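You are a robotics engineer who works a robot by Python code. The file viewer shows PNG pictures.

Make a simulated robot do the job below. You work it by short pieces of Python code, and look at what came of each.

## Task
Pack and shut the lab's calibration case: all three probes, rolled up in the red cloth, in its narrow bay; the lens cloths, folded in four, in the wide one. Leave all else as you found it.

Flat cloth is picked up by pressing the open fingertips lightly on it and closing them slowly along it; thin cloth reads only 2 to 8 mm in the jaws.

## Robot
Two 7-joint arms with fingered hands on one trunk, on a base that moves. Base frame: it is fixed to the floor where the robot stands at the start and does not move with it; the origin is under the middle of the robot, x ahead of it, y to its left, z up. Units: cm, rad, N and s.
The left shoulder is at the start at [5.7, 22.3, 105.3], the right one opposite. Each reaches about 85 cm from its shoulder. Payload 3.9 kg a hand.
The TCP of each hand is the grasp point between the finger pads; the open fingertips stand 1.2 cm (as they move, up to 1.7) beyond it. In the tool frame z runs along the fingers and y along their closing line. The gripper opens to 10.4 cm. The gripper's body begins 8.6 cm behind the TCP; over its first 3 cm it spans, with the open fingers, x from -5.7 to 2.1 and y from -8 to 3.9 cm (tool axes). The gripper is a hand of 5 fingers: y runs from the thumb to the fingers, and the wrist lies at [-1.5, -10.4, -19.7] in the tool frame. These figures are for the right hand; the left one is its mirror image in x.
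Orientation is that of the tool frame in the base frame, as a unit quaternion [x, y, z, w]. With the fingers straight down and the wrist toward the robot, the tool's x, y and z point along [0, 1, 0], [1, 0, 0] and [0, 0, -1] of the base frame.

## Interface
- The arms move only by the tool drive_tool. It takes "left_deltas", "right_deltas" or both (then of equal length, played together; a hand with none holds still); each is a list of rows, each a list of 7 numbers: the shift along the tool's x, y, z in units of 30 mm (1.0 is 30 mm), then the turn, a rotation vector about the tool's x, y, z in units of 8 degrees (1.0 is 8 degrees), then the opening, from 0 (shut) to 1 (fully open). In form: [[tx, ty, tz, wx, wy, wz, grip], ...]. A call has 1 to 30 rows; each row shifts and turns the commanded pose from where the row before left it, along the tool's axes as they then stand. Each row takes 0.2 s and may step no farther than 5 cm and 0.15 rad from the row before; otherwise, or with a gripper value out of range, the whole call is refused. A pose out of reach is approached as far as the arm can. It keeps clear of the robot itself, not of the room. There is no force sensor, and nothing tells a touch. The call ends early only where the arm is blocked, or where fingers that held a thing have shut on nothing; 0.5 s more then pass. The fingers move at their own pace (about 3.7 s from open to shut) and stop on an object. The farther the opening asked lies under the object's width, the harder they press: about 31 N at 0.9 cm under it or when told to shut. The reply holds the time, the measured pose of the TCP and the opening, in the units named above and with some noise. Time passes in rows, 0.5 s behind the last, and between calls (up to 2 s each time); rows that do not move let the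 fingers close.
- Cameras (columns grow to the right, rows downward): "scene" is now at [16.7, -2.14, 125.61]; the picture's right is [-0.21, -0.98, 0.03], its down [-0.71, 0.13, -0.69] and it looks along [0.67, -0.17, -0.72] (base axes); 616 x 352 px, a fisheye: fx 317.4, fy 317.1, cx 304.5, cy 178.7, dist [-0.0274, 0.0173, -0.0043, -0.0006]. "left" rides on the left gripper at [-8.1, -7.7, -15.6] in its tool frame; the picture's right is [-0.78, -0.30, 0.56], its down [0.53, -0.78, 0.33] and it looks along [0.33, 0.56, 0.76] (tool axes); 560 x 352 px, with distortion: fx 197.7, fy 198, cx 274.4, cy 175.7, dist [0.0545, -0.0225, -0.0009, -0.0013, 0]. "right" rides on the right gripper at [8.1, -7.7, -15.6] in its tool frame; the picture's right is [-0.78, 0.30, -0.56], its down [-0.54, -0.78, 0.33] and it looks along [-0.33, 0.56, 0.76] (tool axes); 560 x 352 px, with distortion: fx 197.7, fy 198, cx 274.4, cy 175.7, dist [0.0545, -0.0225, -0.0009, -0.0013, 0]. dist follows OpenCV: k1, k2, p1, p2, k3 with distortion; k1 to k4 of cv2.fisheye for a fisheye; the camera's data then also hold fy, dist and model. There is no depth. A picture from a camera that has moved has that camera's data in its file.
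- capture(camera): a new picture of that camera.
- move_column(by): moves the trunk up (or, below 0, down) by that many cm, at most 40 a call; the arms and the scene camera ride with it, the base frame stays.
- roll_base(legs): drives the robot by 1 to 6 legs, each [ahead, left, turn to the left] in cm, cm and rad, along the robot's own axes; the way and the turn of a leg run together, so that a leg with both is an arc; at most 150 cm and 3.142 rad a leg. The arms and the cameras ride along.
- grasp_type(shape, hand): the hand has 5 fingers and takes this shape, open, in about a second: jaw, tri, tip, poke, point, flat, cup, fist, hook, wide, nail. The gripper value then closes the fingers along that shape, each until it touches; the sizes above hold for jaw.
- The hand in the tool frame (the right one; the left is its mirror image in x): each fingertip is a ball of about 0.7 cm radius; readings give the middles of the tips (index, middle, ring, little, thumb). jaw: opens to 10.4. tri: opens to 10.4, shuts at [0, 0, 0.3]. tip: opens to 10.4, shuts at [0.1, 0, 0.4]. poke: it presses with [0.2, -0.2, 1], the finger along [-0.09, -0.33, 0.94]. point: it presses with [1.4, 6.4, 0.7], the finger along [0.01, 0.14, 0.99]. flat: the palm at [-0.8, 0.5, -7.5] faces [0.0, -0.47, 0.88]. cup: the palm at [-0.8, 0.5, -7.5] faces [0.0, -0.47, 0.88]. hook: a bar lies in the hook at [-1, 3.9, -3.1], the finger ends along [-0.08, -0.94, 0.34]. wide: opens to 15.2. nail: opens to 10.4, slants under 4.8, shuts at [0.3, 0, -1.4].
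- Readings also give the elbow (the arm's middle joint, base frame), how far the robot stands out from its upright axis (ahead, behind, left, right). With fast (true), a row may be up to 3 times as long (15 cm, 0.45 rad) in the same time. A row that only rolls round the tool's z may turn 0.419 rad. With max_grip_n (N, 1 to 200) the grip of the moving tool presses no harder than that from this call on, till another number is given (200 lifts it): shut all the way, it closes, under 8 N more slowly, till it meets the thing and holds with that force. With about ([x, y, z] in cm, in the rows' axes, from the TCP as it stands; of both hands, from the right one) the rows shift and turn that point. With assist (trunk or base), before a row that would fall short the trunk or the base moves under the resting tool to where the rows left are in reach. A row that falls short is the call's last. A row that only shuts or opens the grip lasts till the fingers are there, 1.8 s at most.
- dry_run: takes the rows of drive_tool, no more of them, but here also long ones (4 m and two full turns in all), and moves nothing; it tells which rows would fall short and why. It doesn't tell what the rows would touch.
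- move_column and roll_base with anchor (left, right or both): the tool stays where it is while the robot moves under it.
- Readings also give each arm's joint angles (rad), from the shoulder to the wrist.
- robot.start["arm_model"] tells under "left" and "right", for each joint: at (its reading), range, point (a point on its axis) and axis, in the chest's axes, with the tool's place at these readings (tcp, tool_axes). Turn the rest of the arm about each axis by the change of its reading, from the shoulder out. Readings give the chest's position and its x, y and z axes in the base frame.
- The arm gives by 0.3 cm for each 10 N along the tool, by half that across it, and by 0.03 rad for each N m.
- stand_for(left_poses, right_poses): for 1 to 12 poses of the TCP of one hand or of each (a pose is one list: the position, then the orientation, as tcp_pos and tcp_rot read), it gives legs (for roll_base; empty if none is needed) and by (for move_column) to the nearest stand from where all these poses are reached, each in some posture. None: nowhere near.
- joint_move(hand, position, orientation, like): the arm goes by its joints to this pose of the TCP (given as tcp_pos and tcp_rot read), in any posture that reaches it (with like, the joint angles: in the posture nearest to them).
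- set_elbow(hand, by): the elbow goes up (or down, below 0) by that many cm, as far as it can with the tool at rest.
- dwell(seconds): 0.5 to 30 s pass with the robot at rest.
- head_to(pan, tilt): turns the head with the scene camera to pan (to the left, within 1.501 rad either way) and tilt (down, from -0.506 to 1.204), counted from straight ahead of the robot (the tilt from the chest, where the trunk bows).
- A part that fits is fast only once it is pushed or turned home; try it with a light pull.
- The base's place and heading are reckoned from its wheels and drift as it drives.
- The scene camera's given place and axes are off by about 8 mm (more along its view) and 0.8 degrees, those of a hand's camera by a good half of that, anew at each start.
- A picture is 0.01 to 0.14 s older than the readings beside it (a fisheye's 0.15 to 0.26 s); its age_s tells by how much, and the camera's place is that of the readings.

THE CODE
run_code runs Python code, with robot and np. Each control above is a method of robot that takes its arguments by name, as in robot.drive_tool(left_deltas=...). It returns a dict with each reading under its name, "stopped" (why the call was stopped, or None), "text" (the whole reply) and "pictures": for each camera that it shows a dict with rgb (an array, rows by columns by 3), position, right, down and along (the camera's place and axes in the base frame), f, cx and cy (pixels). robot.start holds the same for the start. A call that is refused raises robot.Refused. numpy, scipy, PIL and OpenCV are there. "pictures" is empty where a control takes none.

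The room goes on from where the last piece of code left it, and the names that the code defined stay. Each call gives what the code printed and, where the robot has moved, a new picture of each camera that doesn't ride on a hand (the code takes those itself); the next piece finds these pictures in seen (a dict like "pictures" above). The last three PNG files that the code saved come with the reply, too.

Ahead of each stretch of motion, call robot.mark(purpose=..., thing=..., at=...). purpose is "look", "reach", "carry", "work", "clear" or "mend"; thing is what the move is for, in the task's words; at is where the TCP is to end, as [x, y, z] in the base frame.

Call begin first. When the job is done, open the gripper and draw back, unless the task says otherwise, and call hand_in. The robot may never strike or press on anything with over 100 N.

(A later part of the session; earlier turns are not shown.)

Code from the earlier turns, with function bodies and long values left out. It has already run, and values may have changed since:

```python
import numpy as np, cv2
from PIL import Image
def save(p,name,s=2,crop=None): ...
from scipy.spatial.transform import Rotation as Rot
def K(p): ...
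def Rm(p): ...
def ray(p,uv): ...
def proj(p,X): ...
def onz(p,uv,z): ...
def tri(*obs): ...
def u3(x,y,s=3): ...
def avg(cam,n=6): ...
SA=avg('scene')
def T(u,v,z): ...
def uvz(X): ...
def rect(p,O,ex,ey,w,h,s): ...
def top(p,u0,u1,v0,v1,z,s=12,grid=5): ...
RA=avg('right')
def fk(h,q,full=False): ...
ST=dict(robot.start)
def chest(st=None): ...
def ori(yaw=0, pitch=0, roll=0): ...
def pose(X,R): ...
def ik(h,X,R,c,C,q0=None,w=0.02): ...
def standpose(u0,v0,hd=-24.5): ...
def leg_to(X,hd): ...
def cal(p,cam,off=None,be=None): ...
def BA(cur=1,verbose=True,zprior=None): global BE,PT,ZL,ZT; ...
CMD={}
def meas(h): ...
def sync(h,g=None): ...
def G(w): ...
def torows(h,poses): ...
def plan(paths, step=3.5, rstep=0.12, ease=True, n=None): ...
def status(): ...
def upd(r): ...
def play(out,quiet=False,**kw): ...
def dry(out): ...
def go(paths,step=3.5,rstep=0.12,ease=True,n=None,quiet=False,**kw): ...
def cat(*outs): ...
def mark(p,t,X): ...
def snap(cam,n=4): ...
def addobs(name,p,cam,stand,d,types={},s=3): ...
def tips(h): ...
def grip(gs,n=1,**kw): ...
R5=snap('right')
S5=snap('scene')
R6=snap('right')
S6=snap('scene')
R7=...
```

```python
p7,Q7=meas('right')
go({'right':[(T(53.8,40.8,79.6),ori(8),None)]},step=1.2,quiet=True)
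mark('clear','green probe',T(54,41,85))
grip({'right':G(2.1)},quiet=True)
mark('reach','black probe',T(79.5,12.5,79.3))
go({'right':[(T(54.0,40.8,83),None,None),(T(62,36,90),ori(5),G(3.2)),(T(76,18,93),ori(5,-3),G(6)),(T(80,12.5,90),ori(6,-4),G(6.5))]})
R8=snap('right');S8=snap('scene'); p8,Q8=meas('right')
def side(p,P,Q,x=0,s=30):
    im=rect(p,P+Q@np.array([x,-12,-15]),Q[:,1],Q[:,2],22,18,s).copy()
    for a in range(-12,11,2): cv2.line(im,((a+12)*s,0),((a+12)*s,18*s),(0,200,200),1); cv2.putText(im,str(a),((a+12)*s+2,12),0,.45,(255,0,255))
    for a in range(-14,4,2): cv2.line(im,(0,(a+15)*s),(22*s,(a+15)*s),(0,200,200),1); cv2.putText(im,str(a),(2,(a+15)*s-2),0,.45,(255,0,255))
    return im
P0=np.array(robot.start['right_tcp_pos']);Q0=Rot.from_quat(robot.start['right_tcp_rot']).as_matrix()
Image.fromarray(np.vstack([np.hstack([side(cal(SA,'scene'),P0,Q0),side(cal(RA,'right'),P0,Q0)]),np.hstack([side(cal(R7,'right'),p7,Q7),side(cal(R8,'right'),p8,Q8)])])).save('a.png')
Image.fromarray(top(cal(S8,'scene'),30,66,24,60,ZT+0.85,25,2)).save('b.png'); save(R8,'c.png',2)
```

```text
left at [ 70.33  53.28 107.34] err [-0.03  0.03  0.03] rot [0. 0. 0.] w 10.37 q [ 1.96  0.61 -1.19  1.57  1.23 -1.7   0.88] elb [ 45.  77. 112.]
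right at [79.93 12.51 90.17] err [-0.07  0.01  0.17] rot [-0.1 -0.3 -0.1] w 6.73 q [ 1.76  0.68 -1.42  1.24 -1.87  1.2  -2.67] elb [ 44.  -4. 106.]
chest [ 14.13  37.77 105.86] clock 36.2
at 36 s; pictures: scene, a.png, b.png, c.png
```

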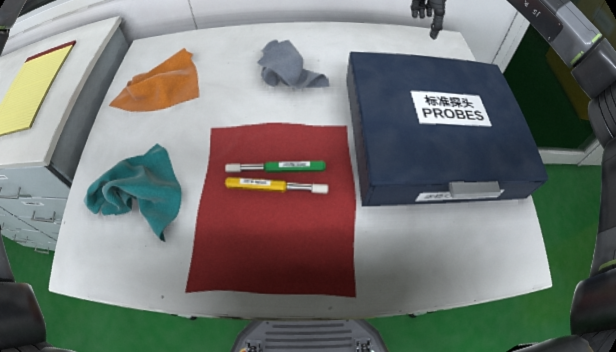

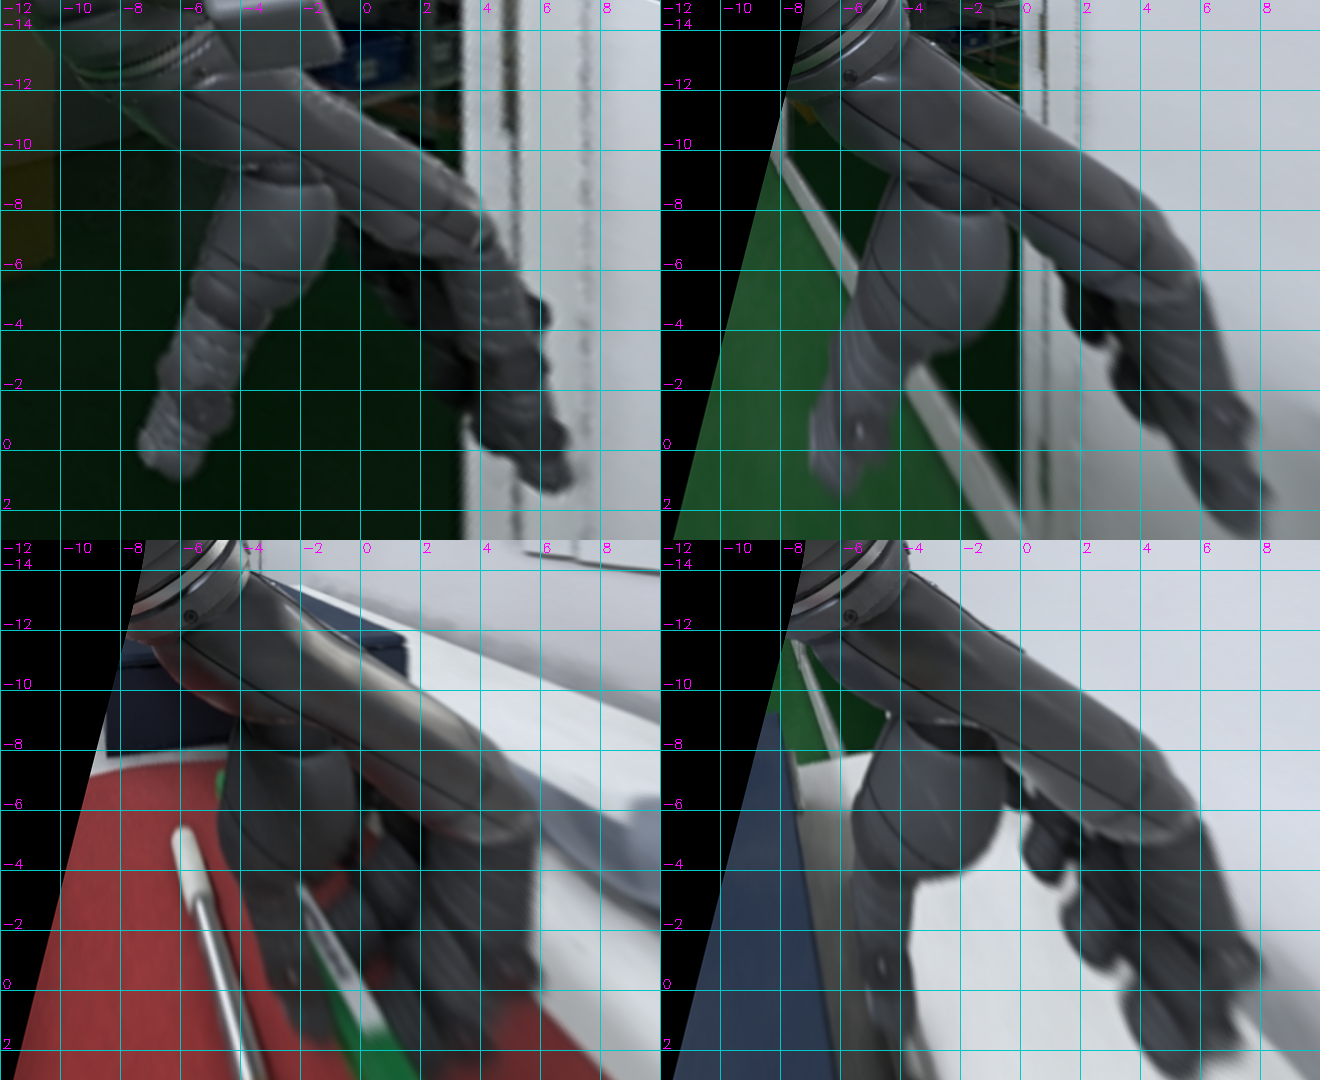

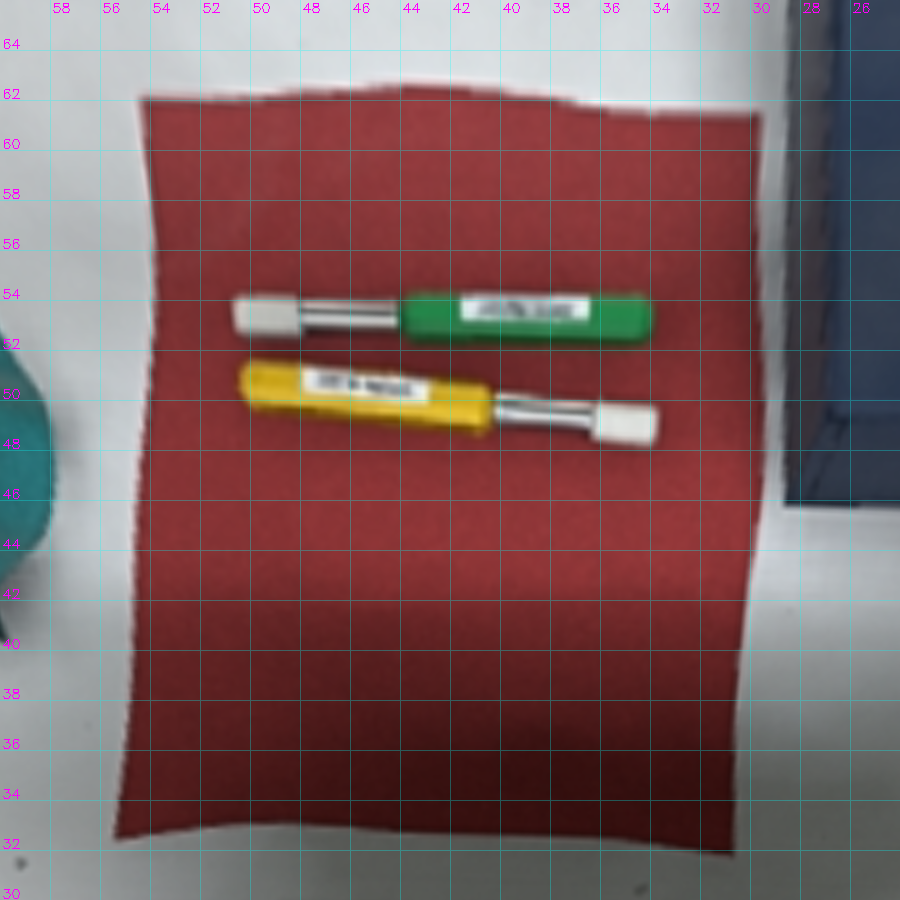

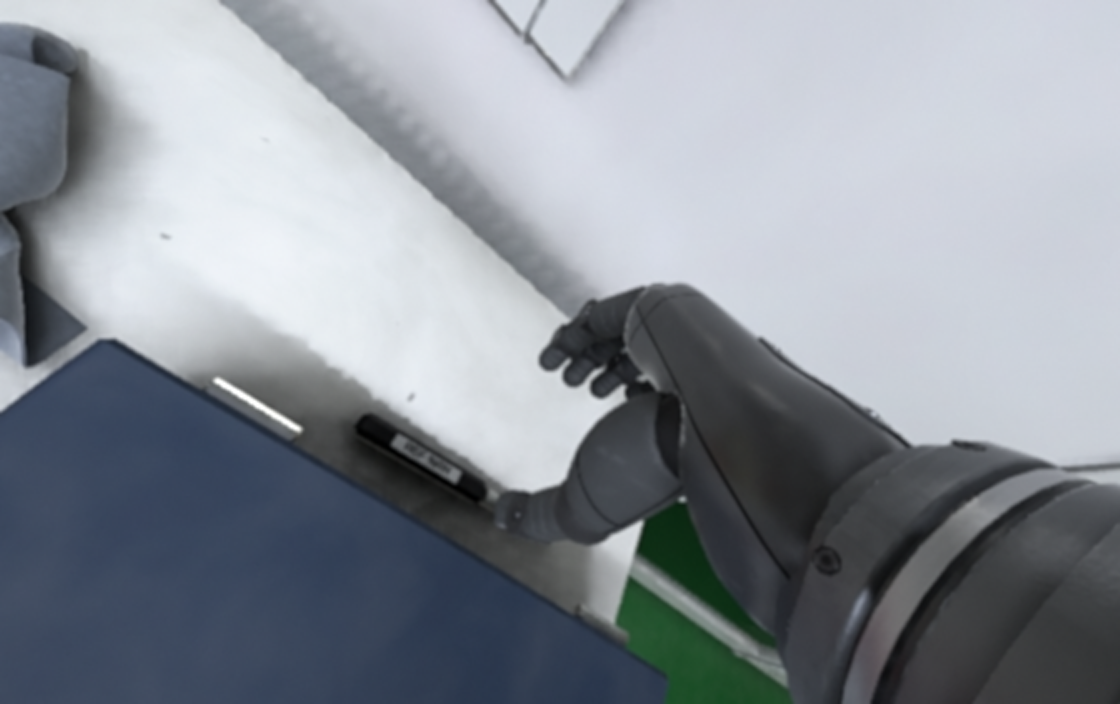

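```python
print(ST['right_fingertips'])
go({'right':[(T(79.85,12.5,79.5),ori(5,-4),None)]},step=2.2)
R9=snap('right',2);save(R9,'a.png',2)
e=uvz(meas('right')[0]-CMD['right'][0])
if e[2]<0.35:
    go({'right':[(T(79.7,12.5,79.35),ori(6,0),G(2.5))]},n=8,ease=False,quiet=True,max_grip_n=12)
    grip({'right':0}); print(ST['right_fingertips'])
    R10=snap('right',2);save(R10,'b.png',2)
```

```text
[[0.58, 3.87, 0.36], [-1.07, 3.85, 0.41], [-2.79, 4.0, 0.0], [-4.25, 4.12, -1.21], [0.0, -3.98, 0.38]]
left at [ 70.32  53.27 107.34] err [-0.03  0.02  0.03] rot [0. 0. 0.] w 10.37 q [ 1.96  0.61 -1.19  1.57  1.23 -1.7   0.88] elb [ 45.  77. 112.]
right at [79.79 12.53 79.66] err [-0.06  0.03  0.16] rot [-0.1 -0.  -0.1] w 6.73 q [ 1.59  0.68 -1.47  1.24 -1.97  1.03 -2.59] elb [ 44.  -4. 102.]
chest [ 14.13  37.76 105.86] clock 37.8
left at [ 70.32  53.27 107.33] err [-0.03  0.02  0.02] rot [0. 0. 0.] w 10.37 q [ 1.96  0.61 -1.19  1.57  1.23 -1.7   0.88] elb [ 45.  77. 112.]
right at [79.57 12.47 79.45] err [-0.13 -0.03  0.1 ] rot [-0.2 -0.  -0.2] w 1.16 q [ 1.57  0.73 -1.48  1.33 -2.04  0.96 -2.54] elb [ 43.  -5. 101.]
chest [ 14.12  37.77 105.86] clock 41.2
[[0.55, 1.36, 0.46], [-1.12, 1.22, 0.39], [-2.79, 0.75, 0.09], [-4.24, 0.84, -1.11], [0.11, -1.27, 0.3]]
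at 41 s; pictures: scene, a.png, b.png
```

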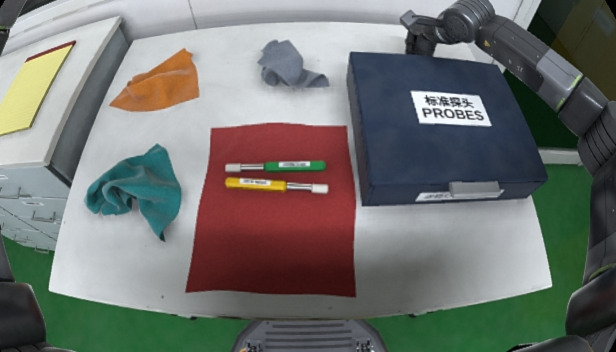

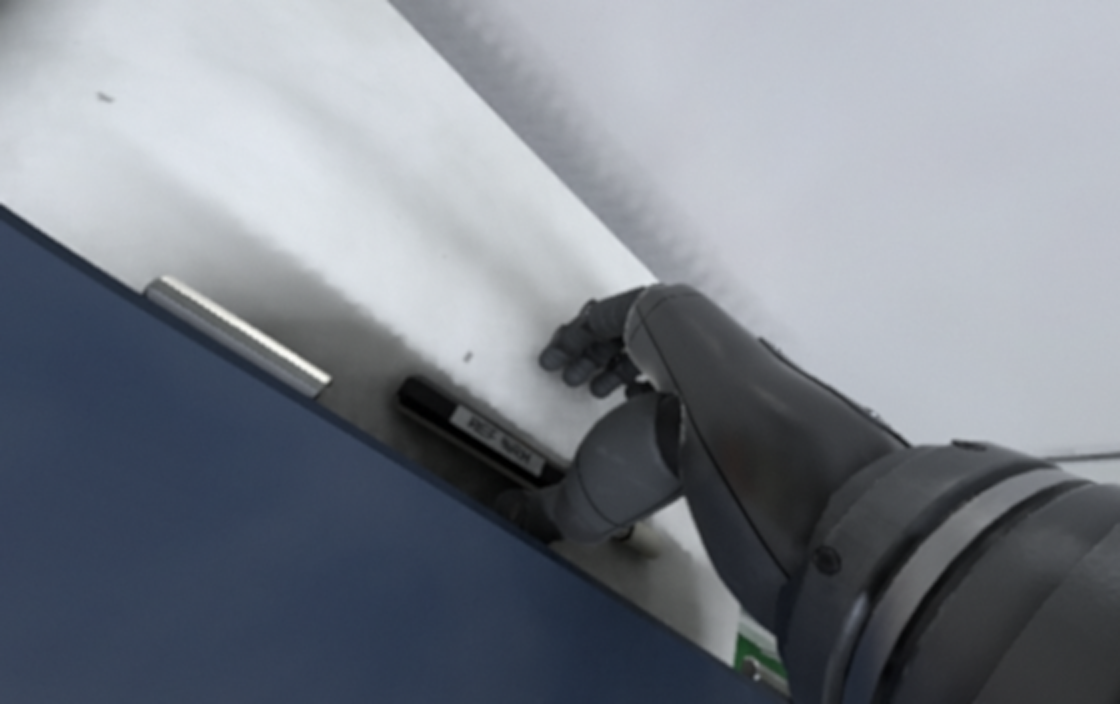

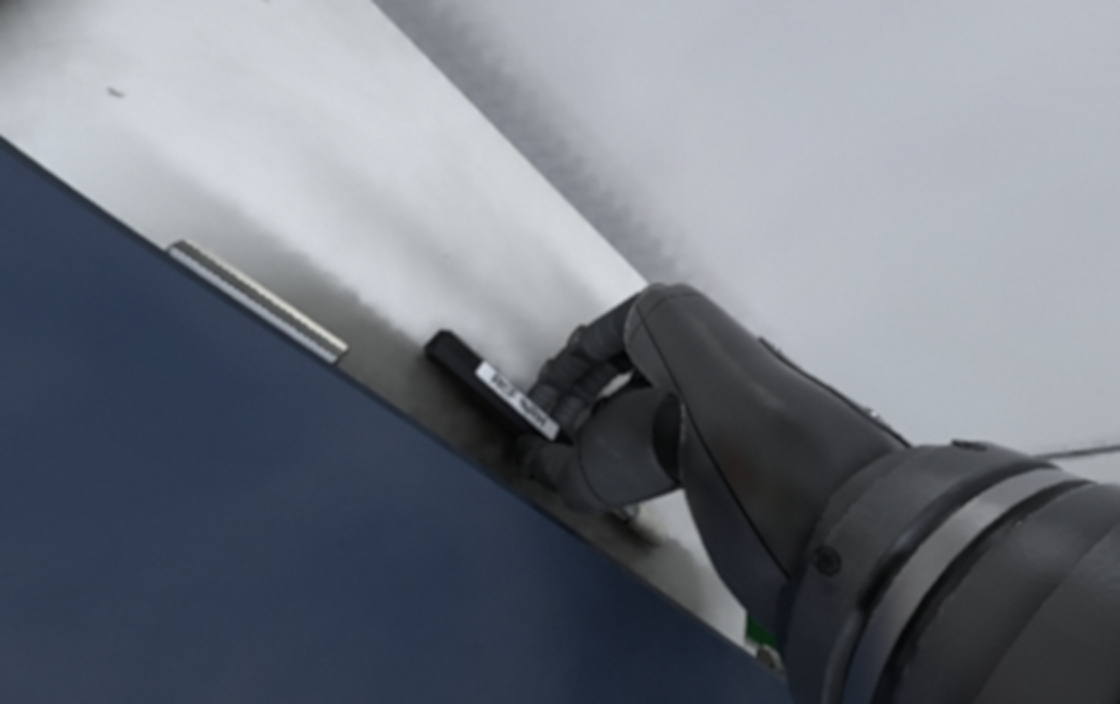

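```python
o=plan({'right':[(T(80.3,12.6,87),ori(6,0),None),(T(74,22,92),ori(8),None),(T(56,41,89),ori(9.5),None),(T(46.6,44.1,82.5),ori(9.5),None)]})
o2={'right':o['right']+[(T(46.6,44.1,79.9),ori(9.5),0),(T(48.4,44.1,79.9),ori(9.5),0)]}
d=dry(o2)
if 'every row' in d['text']:
    mark('carry','black probe onto the other two',T(52.4,44.1,81.2))
    play(o); print(ST['right_fingertips'])
    R11=snap('right');save(R11,'a.png',2)
    Image.fromarray(top(cal(R11,'right'),38,64,26,60,ST['right_tcp_pos'][2]-0.4,30,2)).save('c.png')
```

```text
DRY 22 every row is in reach
right fingertips at the last pose, as now bent (base frame): [[63.8, 20.2, 79.6], [63.2, 18.7, 79.6], [62.3, 17.2, 79.9], [62.1, 15.8, 81.2], [61.1, 20.5, 79.7]]
left at [ 70.32  53.41 107.31] err [-0.03  0.16  0.  ] rot [-0.1  0.1  0. ] w 10.37 q [ 1.96  0.6  -1.19  1.57  1.23 -1.7   0.88] elb [ 45.  77. 112.]
right at [46.53 44.13 82.63] err [-0.07  0.03  0.13] rot [-0.1 -0.1 -0.3] w 0.86 q [ 1.72  0.09 -1.66  2.22 -2.24  1.76 -1.22] elb [ 50.  14. 104.]
chest [ 14.09  37.92 105.76] clock 46.3
[[0.64, 1.35, 0.37], [-1.05, 1.0, 0.39], [-2.79, 0.75, 0.09], [-4.24, 0.84, -1.11], [-0.04, -1.39, 0.29]]
at 46 s; pictures: scene, a.png, c.png
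```

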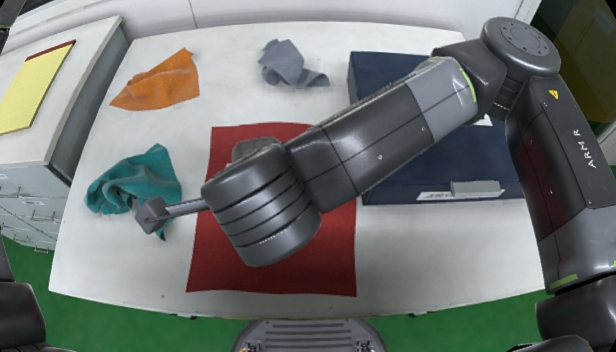

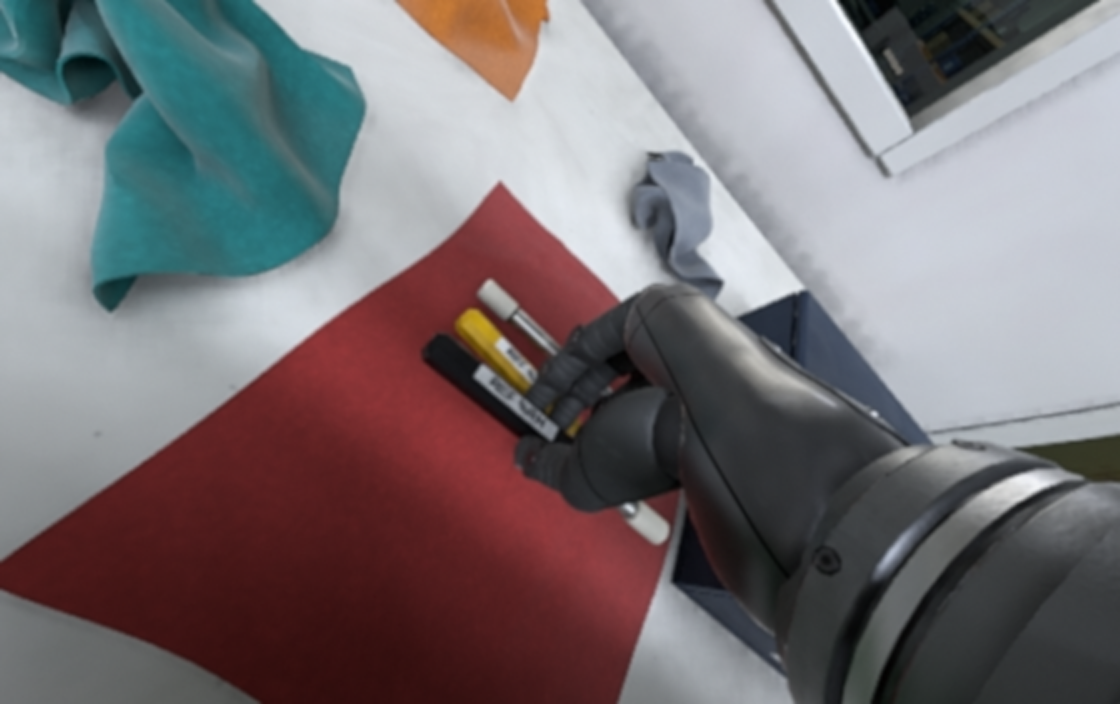

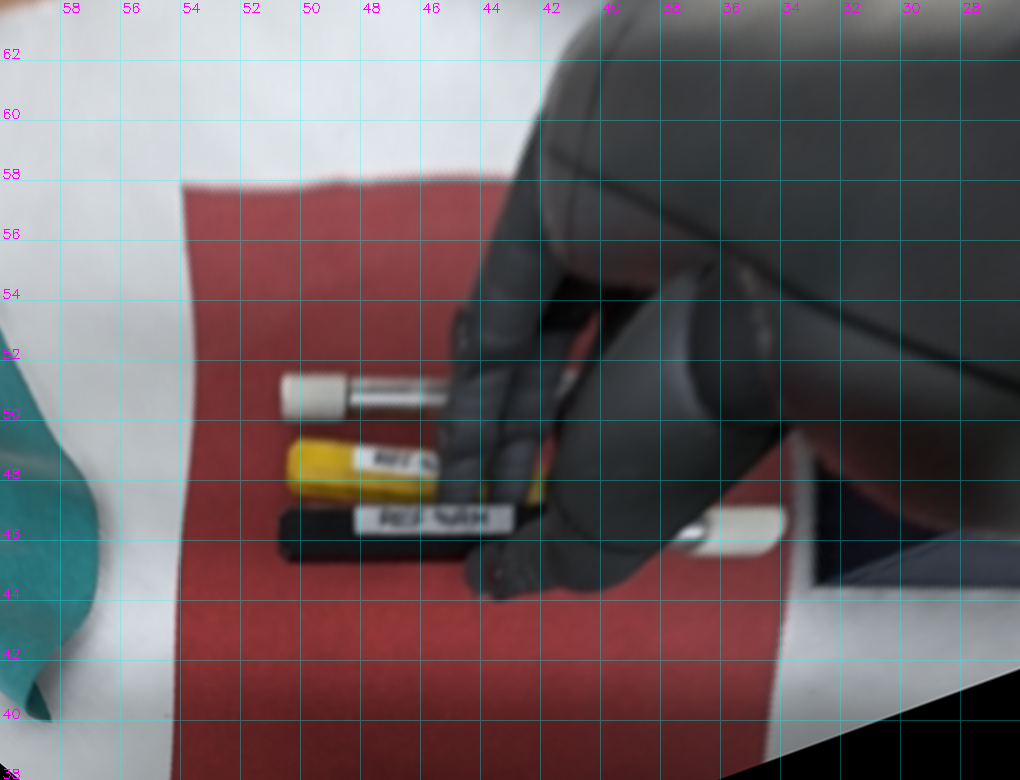

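```python
go({'right':[(T(46.5,43.9,79.75),ori(8.5),None),(T(48.4,43.9,79.7),None,None)]},step=0.9,quiet=True)
go({'right':[(T(48.2,43.9,81.8),None,None),(T(52.6,43.9,81.9),ori(8),None)]},step=1.5)
R12=snap('right');save(R12,'a.png',2)
Image.fromarray(top(cal(R12,'right'),38,64,26,60,79.1,30,2)).save('c.png')
```

```text
left at [ 70.32  53.41 107.31] err [-0.03  0.16  0.  ] rot [-0.1  0.1  0. ] w 10.37 q [ 1.96  0.61 -1.19  1.57  1.23 -1.7   0.88] elb [ 45.  77. 112.]
right at [52.57 43.94 82.04] err [-0.03  0.04  0.14] rot [ 0.  -0.2 -0.3] w 0.91 q [ 1.73  0.16 -1.68  2.08 -2.27  1.62 -1.36] elb [ 50.  12. 105.]
chest [ 14.12  37.91 105.76] clock 49.9
at 50 s; pictures: scene, a.png, c.png
```

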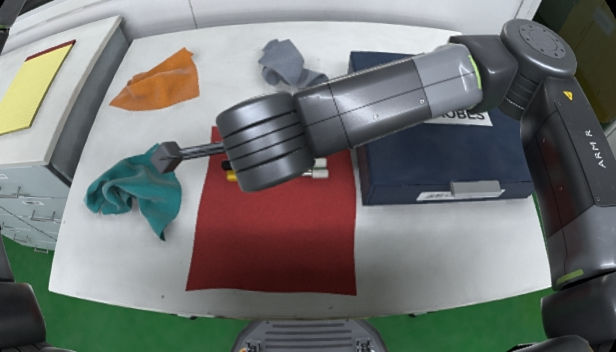

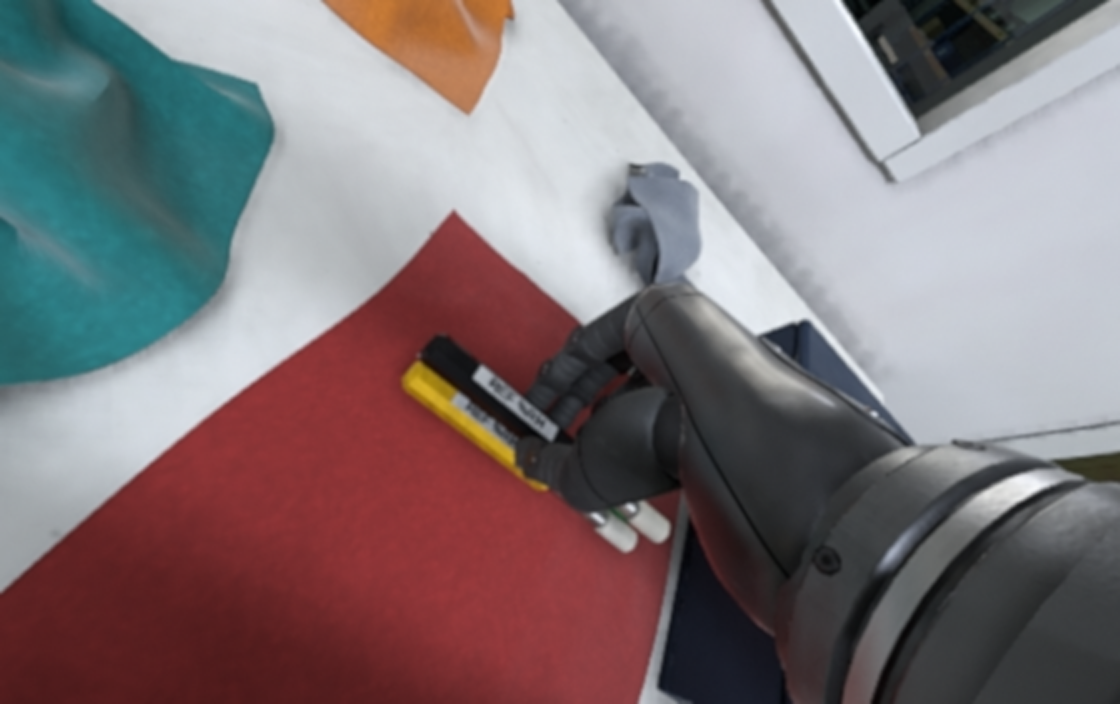

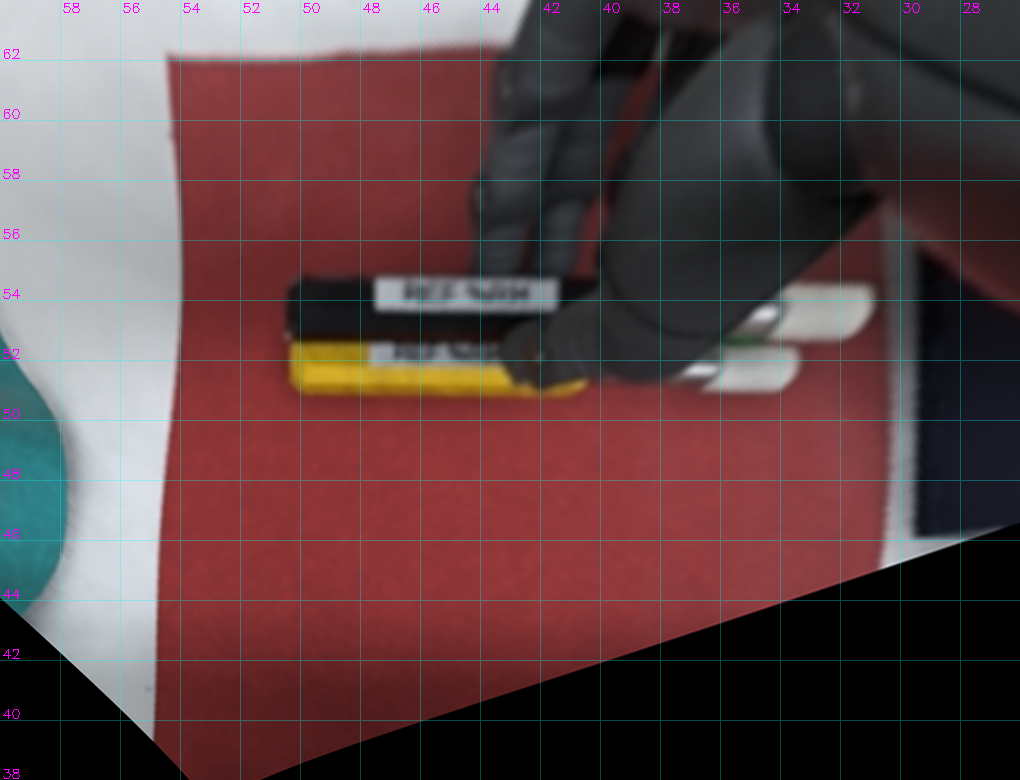

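```python
go({'right':[(T(52.95,43.7,80.95),None,None)]},step=0.6,quiet=True)
mark('clear','black probe',T(53.5,43,85))
grip({'right':G(2.4)},quiet=True)
o=plan({'right':[(T(53.2,43.5,84.5),ori(9),None),(T(57,37,86),ori(20),G(2.6)),(T(59.6,35,83),ori(25),G(2.6))],
        'left':[(T(69,54.5,103),ori(-4),G(9)),(T(63,53,92),ori(-20),G(5)),(T(59.9,51,83),ori(-25),G(2.6))]})
d=dry(o)
```

```text
DRY 10 every row is in reach
left fingertips at the last pose, as now bent (base frame): [[78.9, 16.9, 82.8], [80.2, 17.9, 82.7], [81.6, 18.9, 83.1], [82.5, 20.1, 85.0], [71.7, 26.2, 82.9]]
right fingertips at the last pose, as now bent (base frame): [[70.6, 7.8, 82.7], [70.6, 6.1, 82.7], [70.6, 4.4, 83.0], [70.9, 3.0, 84.3], [66.7, 7.2, 82.8]]
at 52 s; pictures: scene
```

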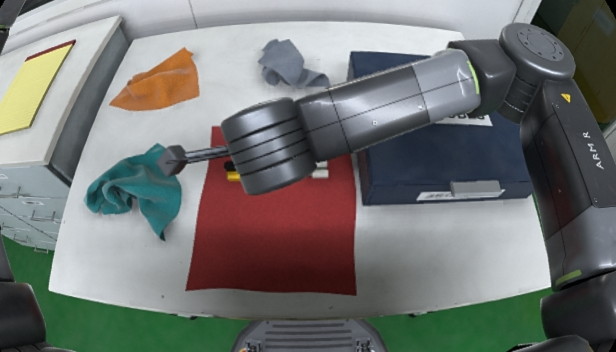

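```python
mark('reach','far edge of the red cloth',T(60,43,79.2))
o=plan({'right':[(T(53.2,43.5,84.5),ori(9),None),(T(57,37,86),ori(20),G(2.6)),(T(59.6,35,83),ori(25),G(2.6))],
        'left':[(T(69,54.5,103),ori(-4),G(8)),(T(63,53,92),ori(-20),G(4)),(T(59.9,51,83),ori(-25),G(2.6))]},n=14)
play(o,max_grip_n=20)
R13=snap('right');L13=snap('left');S13=snap('scene')
save(R13,'a.png',2);save(L13,'b.png',2)
Image.fromarray(np.hstack([top(cal(L13,'left'),44,68,26,60,78.3,22,2),top(cal(R13,'right'),44,68,26,60,78.3,22,2)])).save('c.png')
```

```text
left at [59.75 51.08 83.09] err [-0.15  0.08  0.09] rot [ 0.   0.2 -0. ] w 2.41 q [ 1.45  0.91 -1.32  2.17  0.97 -1.24  0.85] elb [ 39.  85. 100.]
right at [59.57 35.   83.08] err [-0.03  0.    0.08] rot [-0.1  0.  -0.1] w 2.68 q [ 1.72  0.57 -1.64  2.06 -2.21  1.22 -1.96] elb [ 46.  -1. 105.]
chest [ 14.04  37.86 105.84] clock 56.1
at 56 s; pictures: scene, a.png, b.png, c.png
```

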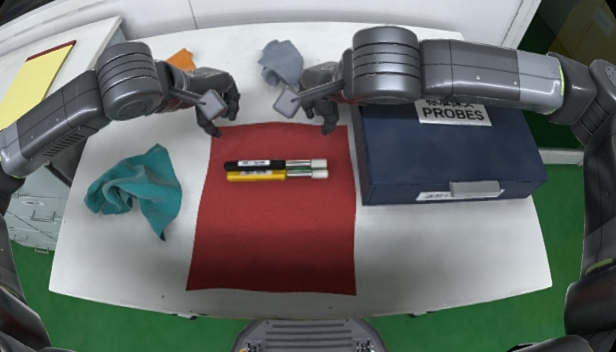

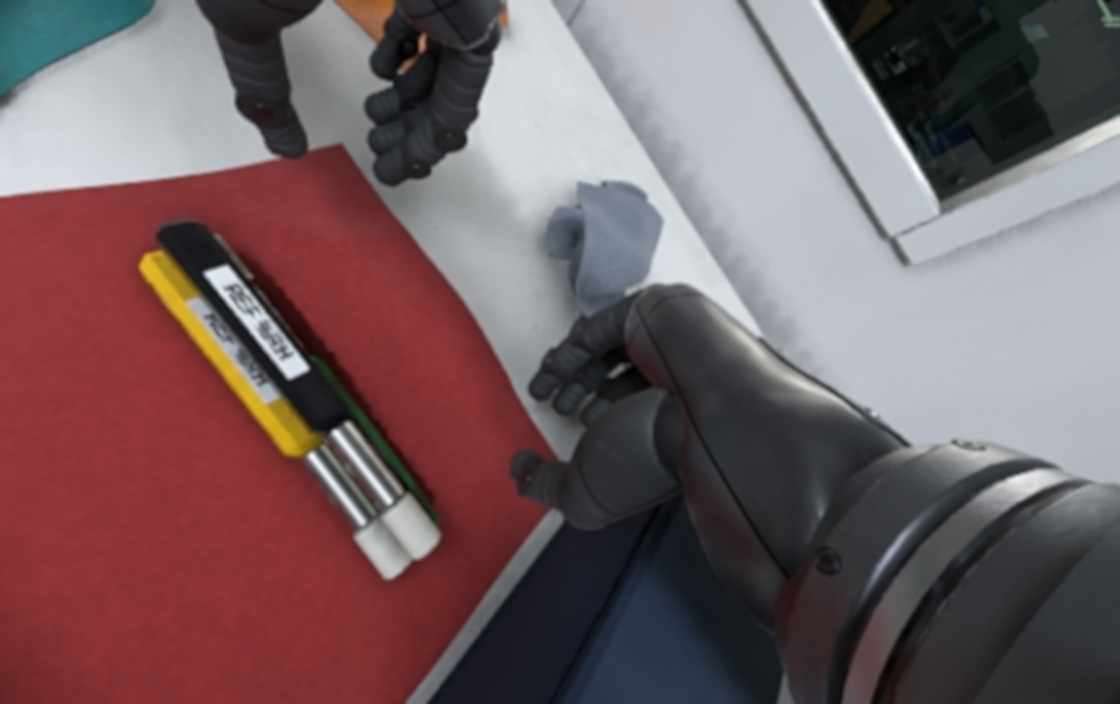

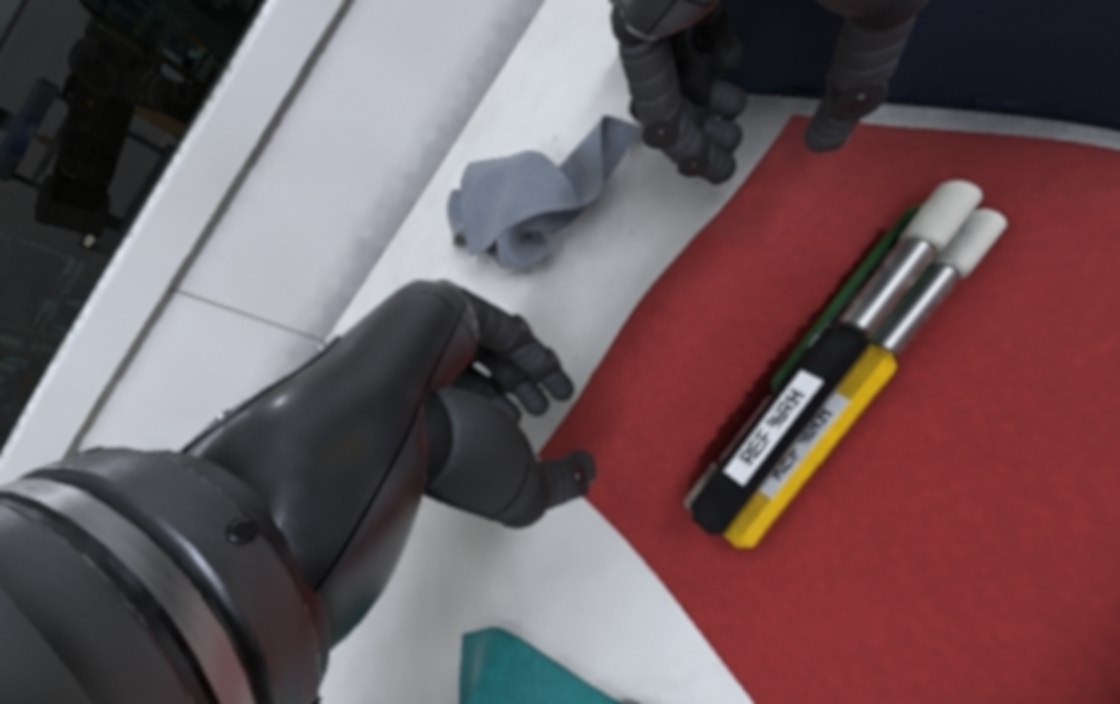

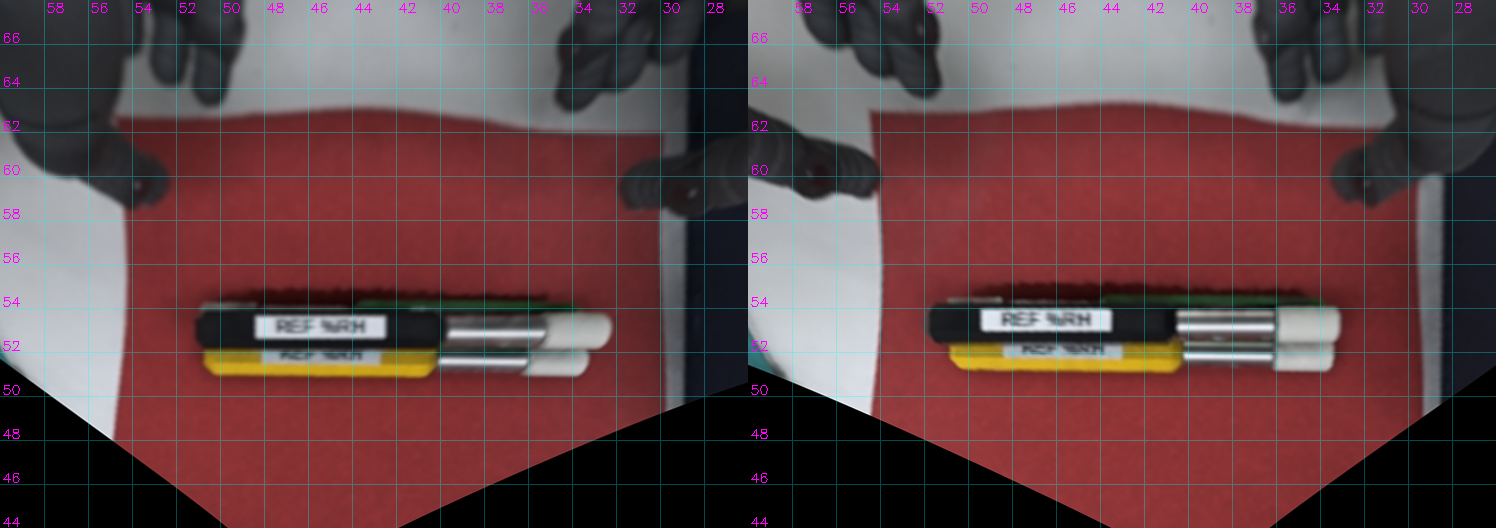

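```python
go({'right':[(T(59.75,35.2,80),None,None),(T(59.75,35.2,79.1),None,None)],'left':[(T(60.4,50.3,80),None,None),(T(60.4,50.3,79.1),None,None)]},step=1.0)
print(uvz(tips('left')),uvz(tips('right')))
```

```text
left at [60.29 50.43 79.26] err [-0.11  0.13  0.16] rot [-0.1  0.1 -0. ] w 2.41 q [ 1.37  0.88 -1.35  2.13  0.86 -1.19  0.87] elb [39. 84. 98.]
right at [59.7  35.21 79.29] err [-0.05  0.01  0.19] rot [-0.1 -0.1 -0.1] w 2.69 q [ 1.65  0.55 -1.68  2.04 -2.31  1.18 -1.94] elb [ 46.  -0. 103.]
chest [ 14.    37.86 105.85] clock 57.6
[[61.83 49.04 78.92]
 [62.59 50.56 78.94]
 [63.32 51.97 79.22]
 [64.14 53.32 80.51]
 [58.38 51.38 78.96]] [[61.2  36.57 78.88]
 [62.   35.04 78.93]
 [62.71 33.53 79.22]
 [63.47 32.31 80.5 ]
 [57.94 34.37 79.01]]
at 58 s; pictures: scene
```

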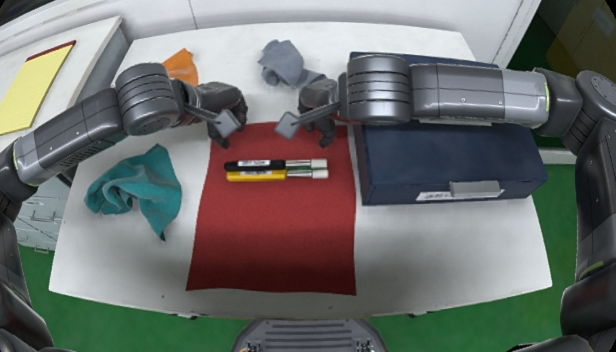

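```python
go({'right':[(T(59.75,35.2,78.95),None,None)],'left':[(T(60.4,50.3,78.95),None,None)]},n=1)
go({'right':[(None,None,0)],'left':[(None,None,0)]},n=8,ease=False)
print(ST['left_fingertips'],ST['right_fingertips'])
R14=snap('right');L14=snap('left')
save(R14,'a.png',4,(130,50,380,300));save(L14,'b.png',4,(180,50,430,300))
```

```text
left at [60.34 50.39 79.21] err [-0.06  0.09  0.26] rot [-0.1 -0.1 -0. ] w 2.79 q [ 1.37  0.88 -1.35  2.13  0.85 -1.19  0.87] elb [39. 84. 98.]
right at [59.72 35.24 79.26] err [-0.03  0.04  0.31] rot [ 0.  -0.3 -0.1] w 2.7 q [ 1.65  0.55 -1.68  2.04 -2.31  1.18 -1.94] elb [ 46.  -0. 102.]
chest [ 13.97  37.86 105.85] clock 58.2
left at [60.28 50.35 79.2 ] err [-0.12  0.05  0.25] rot [-0.1  0.1 -0.1] w 0.0 q [ 1.37  0.88 -1.35  2.13  0.86 -1.19  0.87] elb [39. 84. 98.]
right at [59.66 35.24 79.22] err [-0.09  0.04  0.27] rot [-0.1 -0.1 -0. ] w 0.0 q [ 1.65  0.55 -1.68  2.04 -2.31  1.18 -1.94] elb [ 46.  -0. 102.]
chest [ 13.96  37.86 105.84] clock 62.2
[[-0.73, 0.39, 0.42], [1.07, -0.03, 0.46], [2.64, 0.03, 0.09], [4.21, 0.11, -1.26], [0.08, -0.04, 0.25]] [[0.78, 0.07, 0.27], [-1.3, 0.02, 0.47], [-2.89, 0.04, 0.02], [-4.21, 0.31, -1.2], [-0.15, -0.09, 0.22]]
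at 63 s; pictures: scene, a.png, b.png
```

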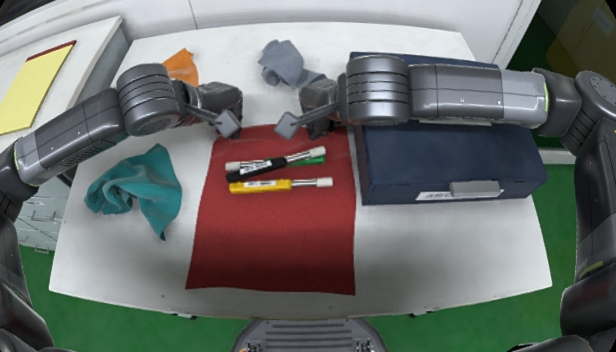

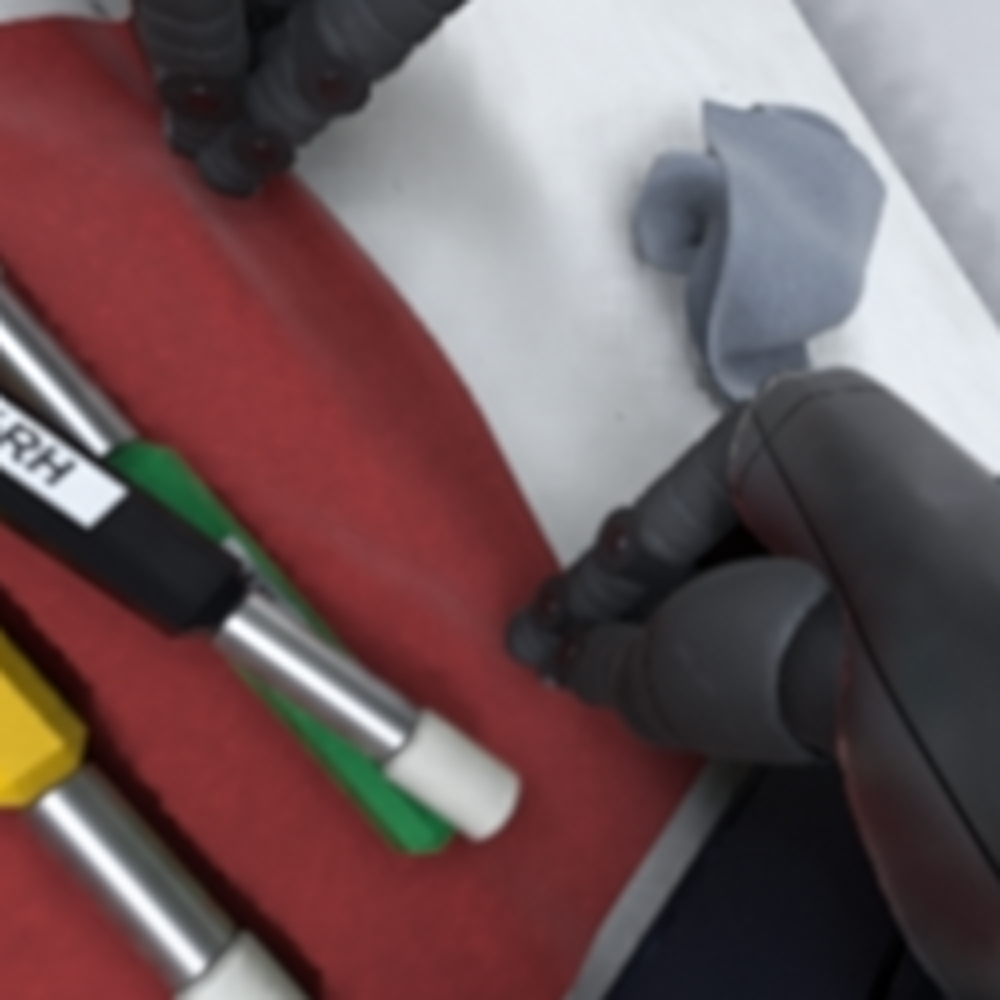

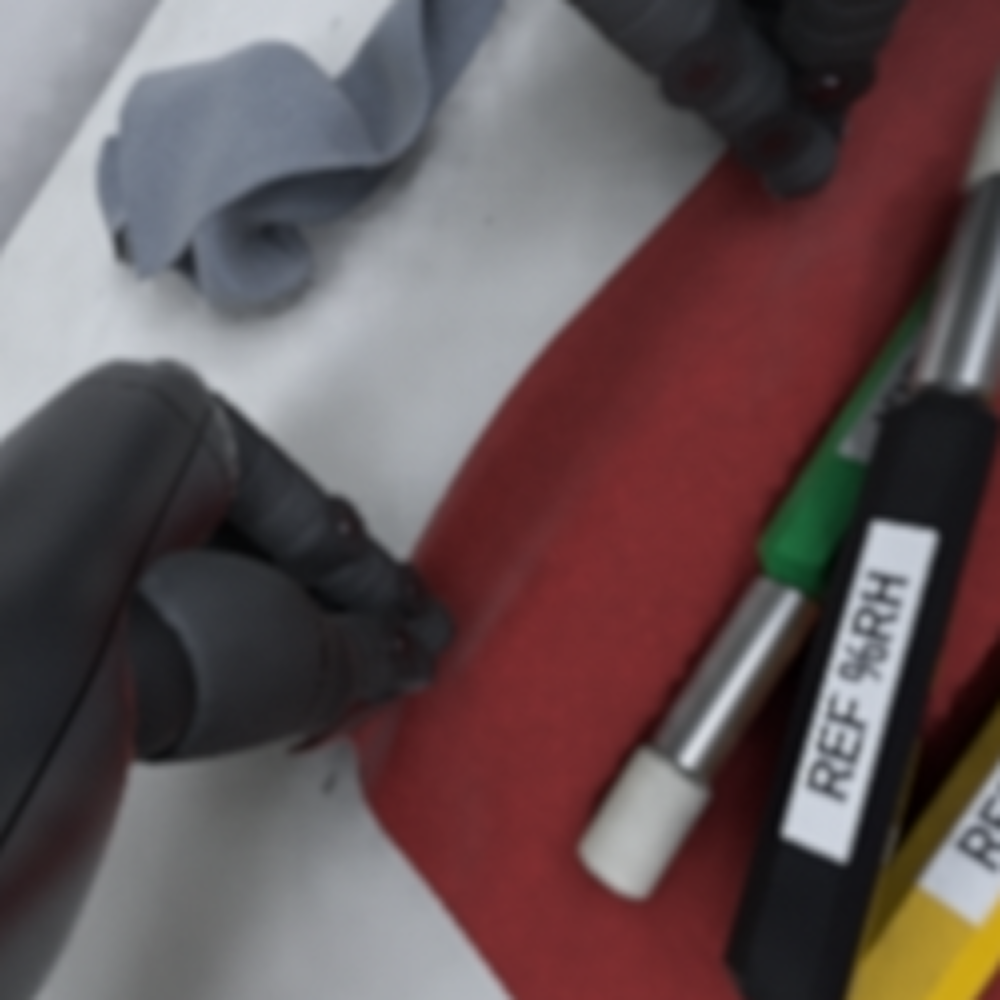

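```python
mark('work','far edge of the red cloth',T(59.5,43,81.3))
go({'right':[(T(59.3,35.2,81.3),None,None)],'left':[(T(59.9,50.3,81.3),None,None)]},step=0.8)
print(ST['left_fingertips'],ST['right_fingertips'])
R15=snap('right');L15=snap('left')
save(R15,'a.png',3,(30,0,380,330));save(L15,'b.png',3,(180,0,530,330))
Image.fromarray(np.hstack([top(cal(L15,'left'),44,68,26,60,78.3,22,2),top(cal(R15,'right'),44,68,26,60,78.3,22,2)])).save('c.png')
```

```text
STOPPED stopped in row 1 (right hand): the held thing left the tool; the commanded pose is now the measured one
clock: 63.2
left_tcp_pos: [75.7, 20.91, 79.34]
left_tcp_rot: [0.938, 0.346, -0.001, -0.001]
left_gripper_width: 0.0
left_shape: jaw
left_fingertips: [[-0.73, 0.39, 0.42], [1.11, 0.03, 0.37], [2.64, 0.03, 0.09], [4.21, 0.11, -1.26], [0.08, -0.04, 0.25]]
left_joint angles: [1.372, 0.883, -1.351, 2.135, 0.866, -1.194, 0.867]
left_elbow: [70.49, 60.1, 97.7]
right_tcp_pos: [68.87, 7.28, 79.37]
right_tcp_rot: [0.705, 0.71, -0.001, 0.0]
right_gripper_width: 0.0
right_shape: jaw
right_fingertips: [[0.71, 0.07, 0.45], [-1.32, 0.12, 0.38], [-2.89, 0.04, 0.02], [-4.21, 0.31, -1.2], [-0.21, 0.34, 0.21]]
r
left at [60.21 50.42 79.34] err [0. 0. 0.] rot [0. 0. 0.] w 0.0 q [ 1.37  0.88 -1.35  2.13  0.87 -1.19  0.87] elb [39. 84. 98.]
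right at [59.65 35.18 79.37] err [0. 0. 0.] rot [0. 0. 0.] w 0.0 q [ 1.65  0.56 -1.68  2.04 -2.31  1.19 -1.94] elb [ 46.  -0. 103.]
chest [ 14.07  37.86 105.83] clock 63.2
[[-0.73, 0.39, 0.42], [1.11, 0.03, 0.37], [2.64, 0.03, 0.09], [4.21, 0.11, -1.26], [0.08, -0.04, 0.25]] [[0.71, 0.07, 0.45], [-1.32, 0.12, 0.38], [-2.89, 0.04, 0.02], [-4.21, 0.31, -1.2], [-0.21, 0.34, 0.21]]
at 64 s; pictures: scene, a.png, b.png, c.png
```

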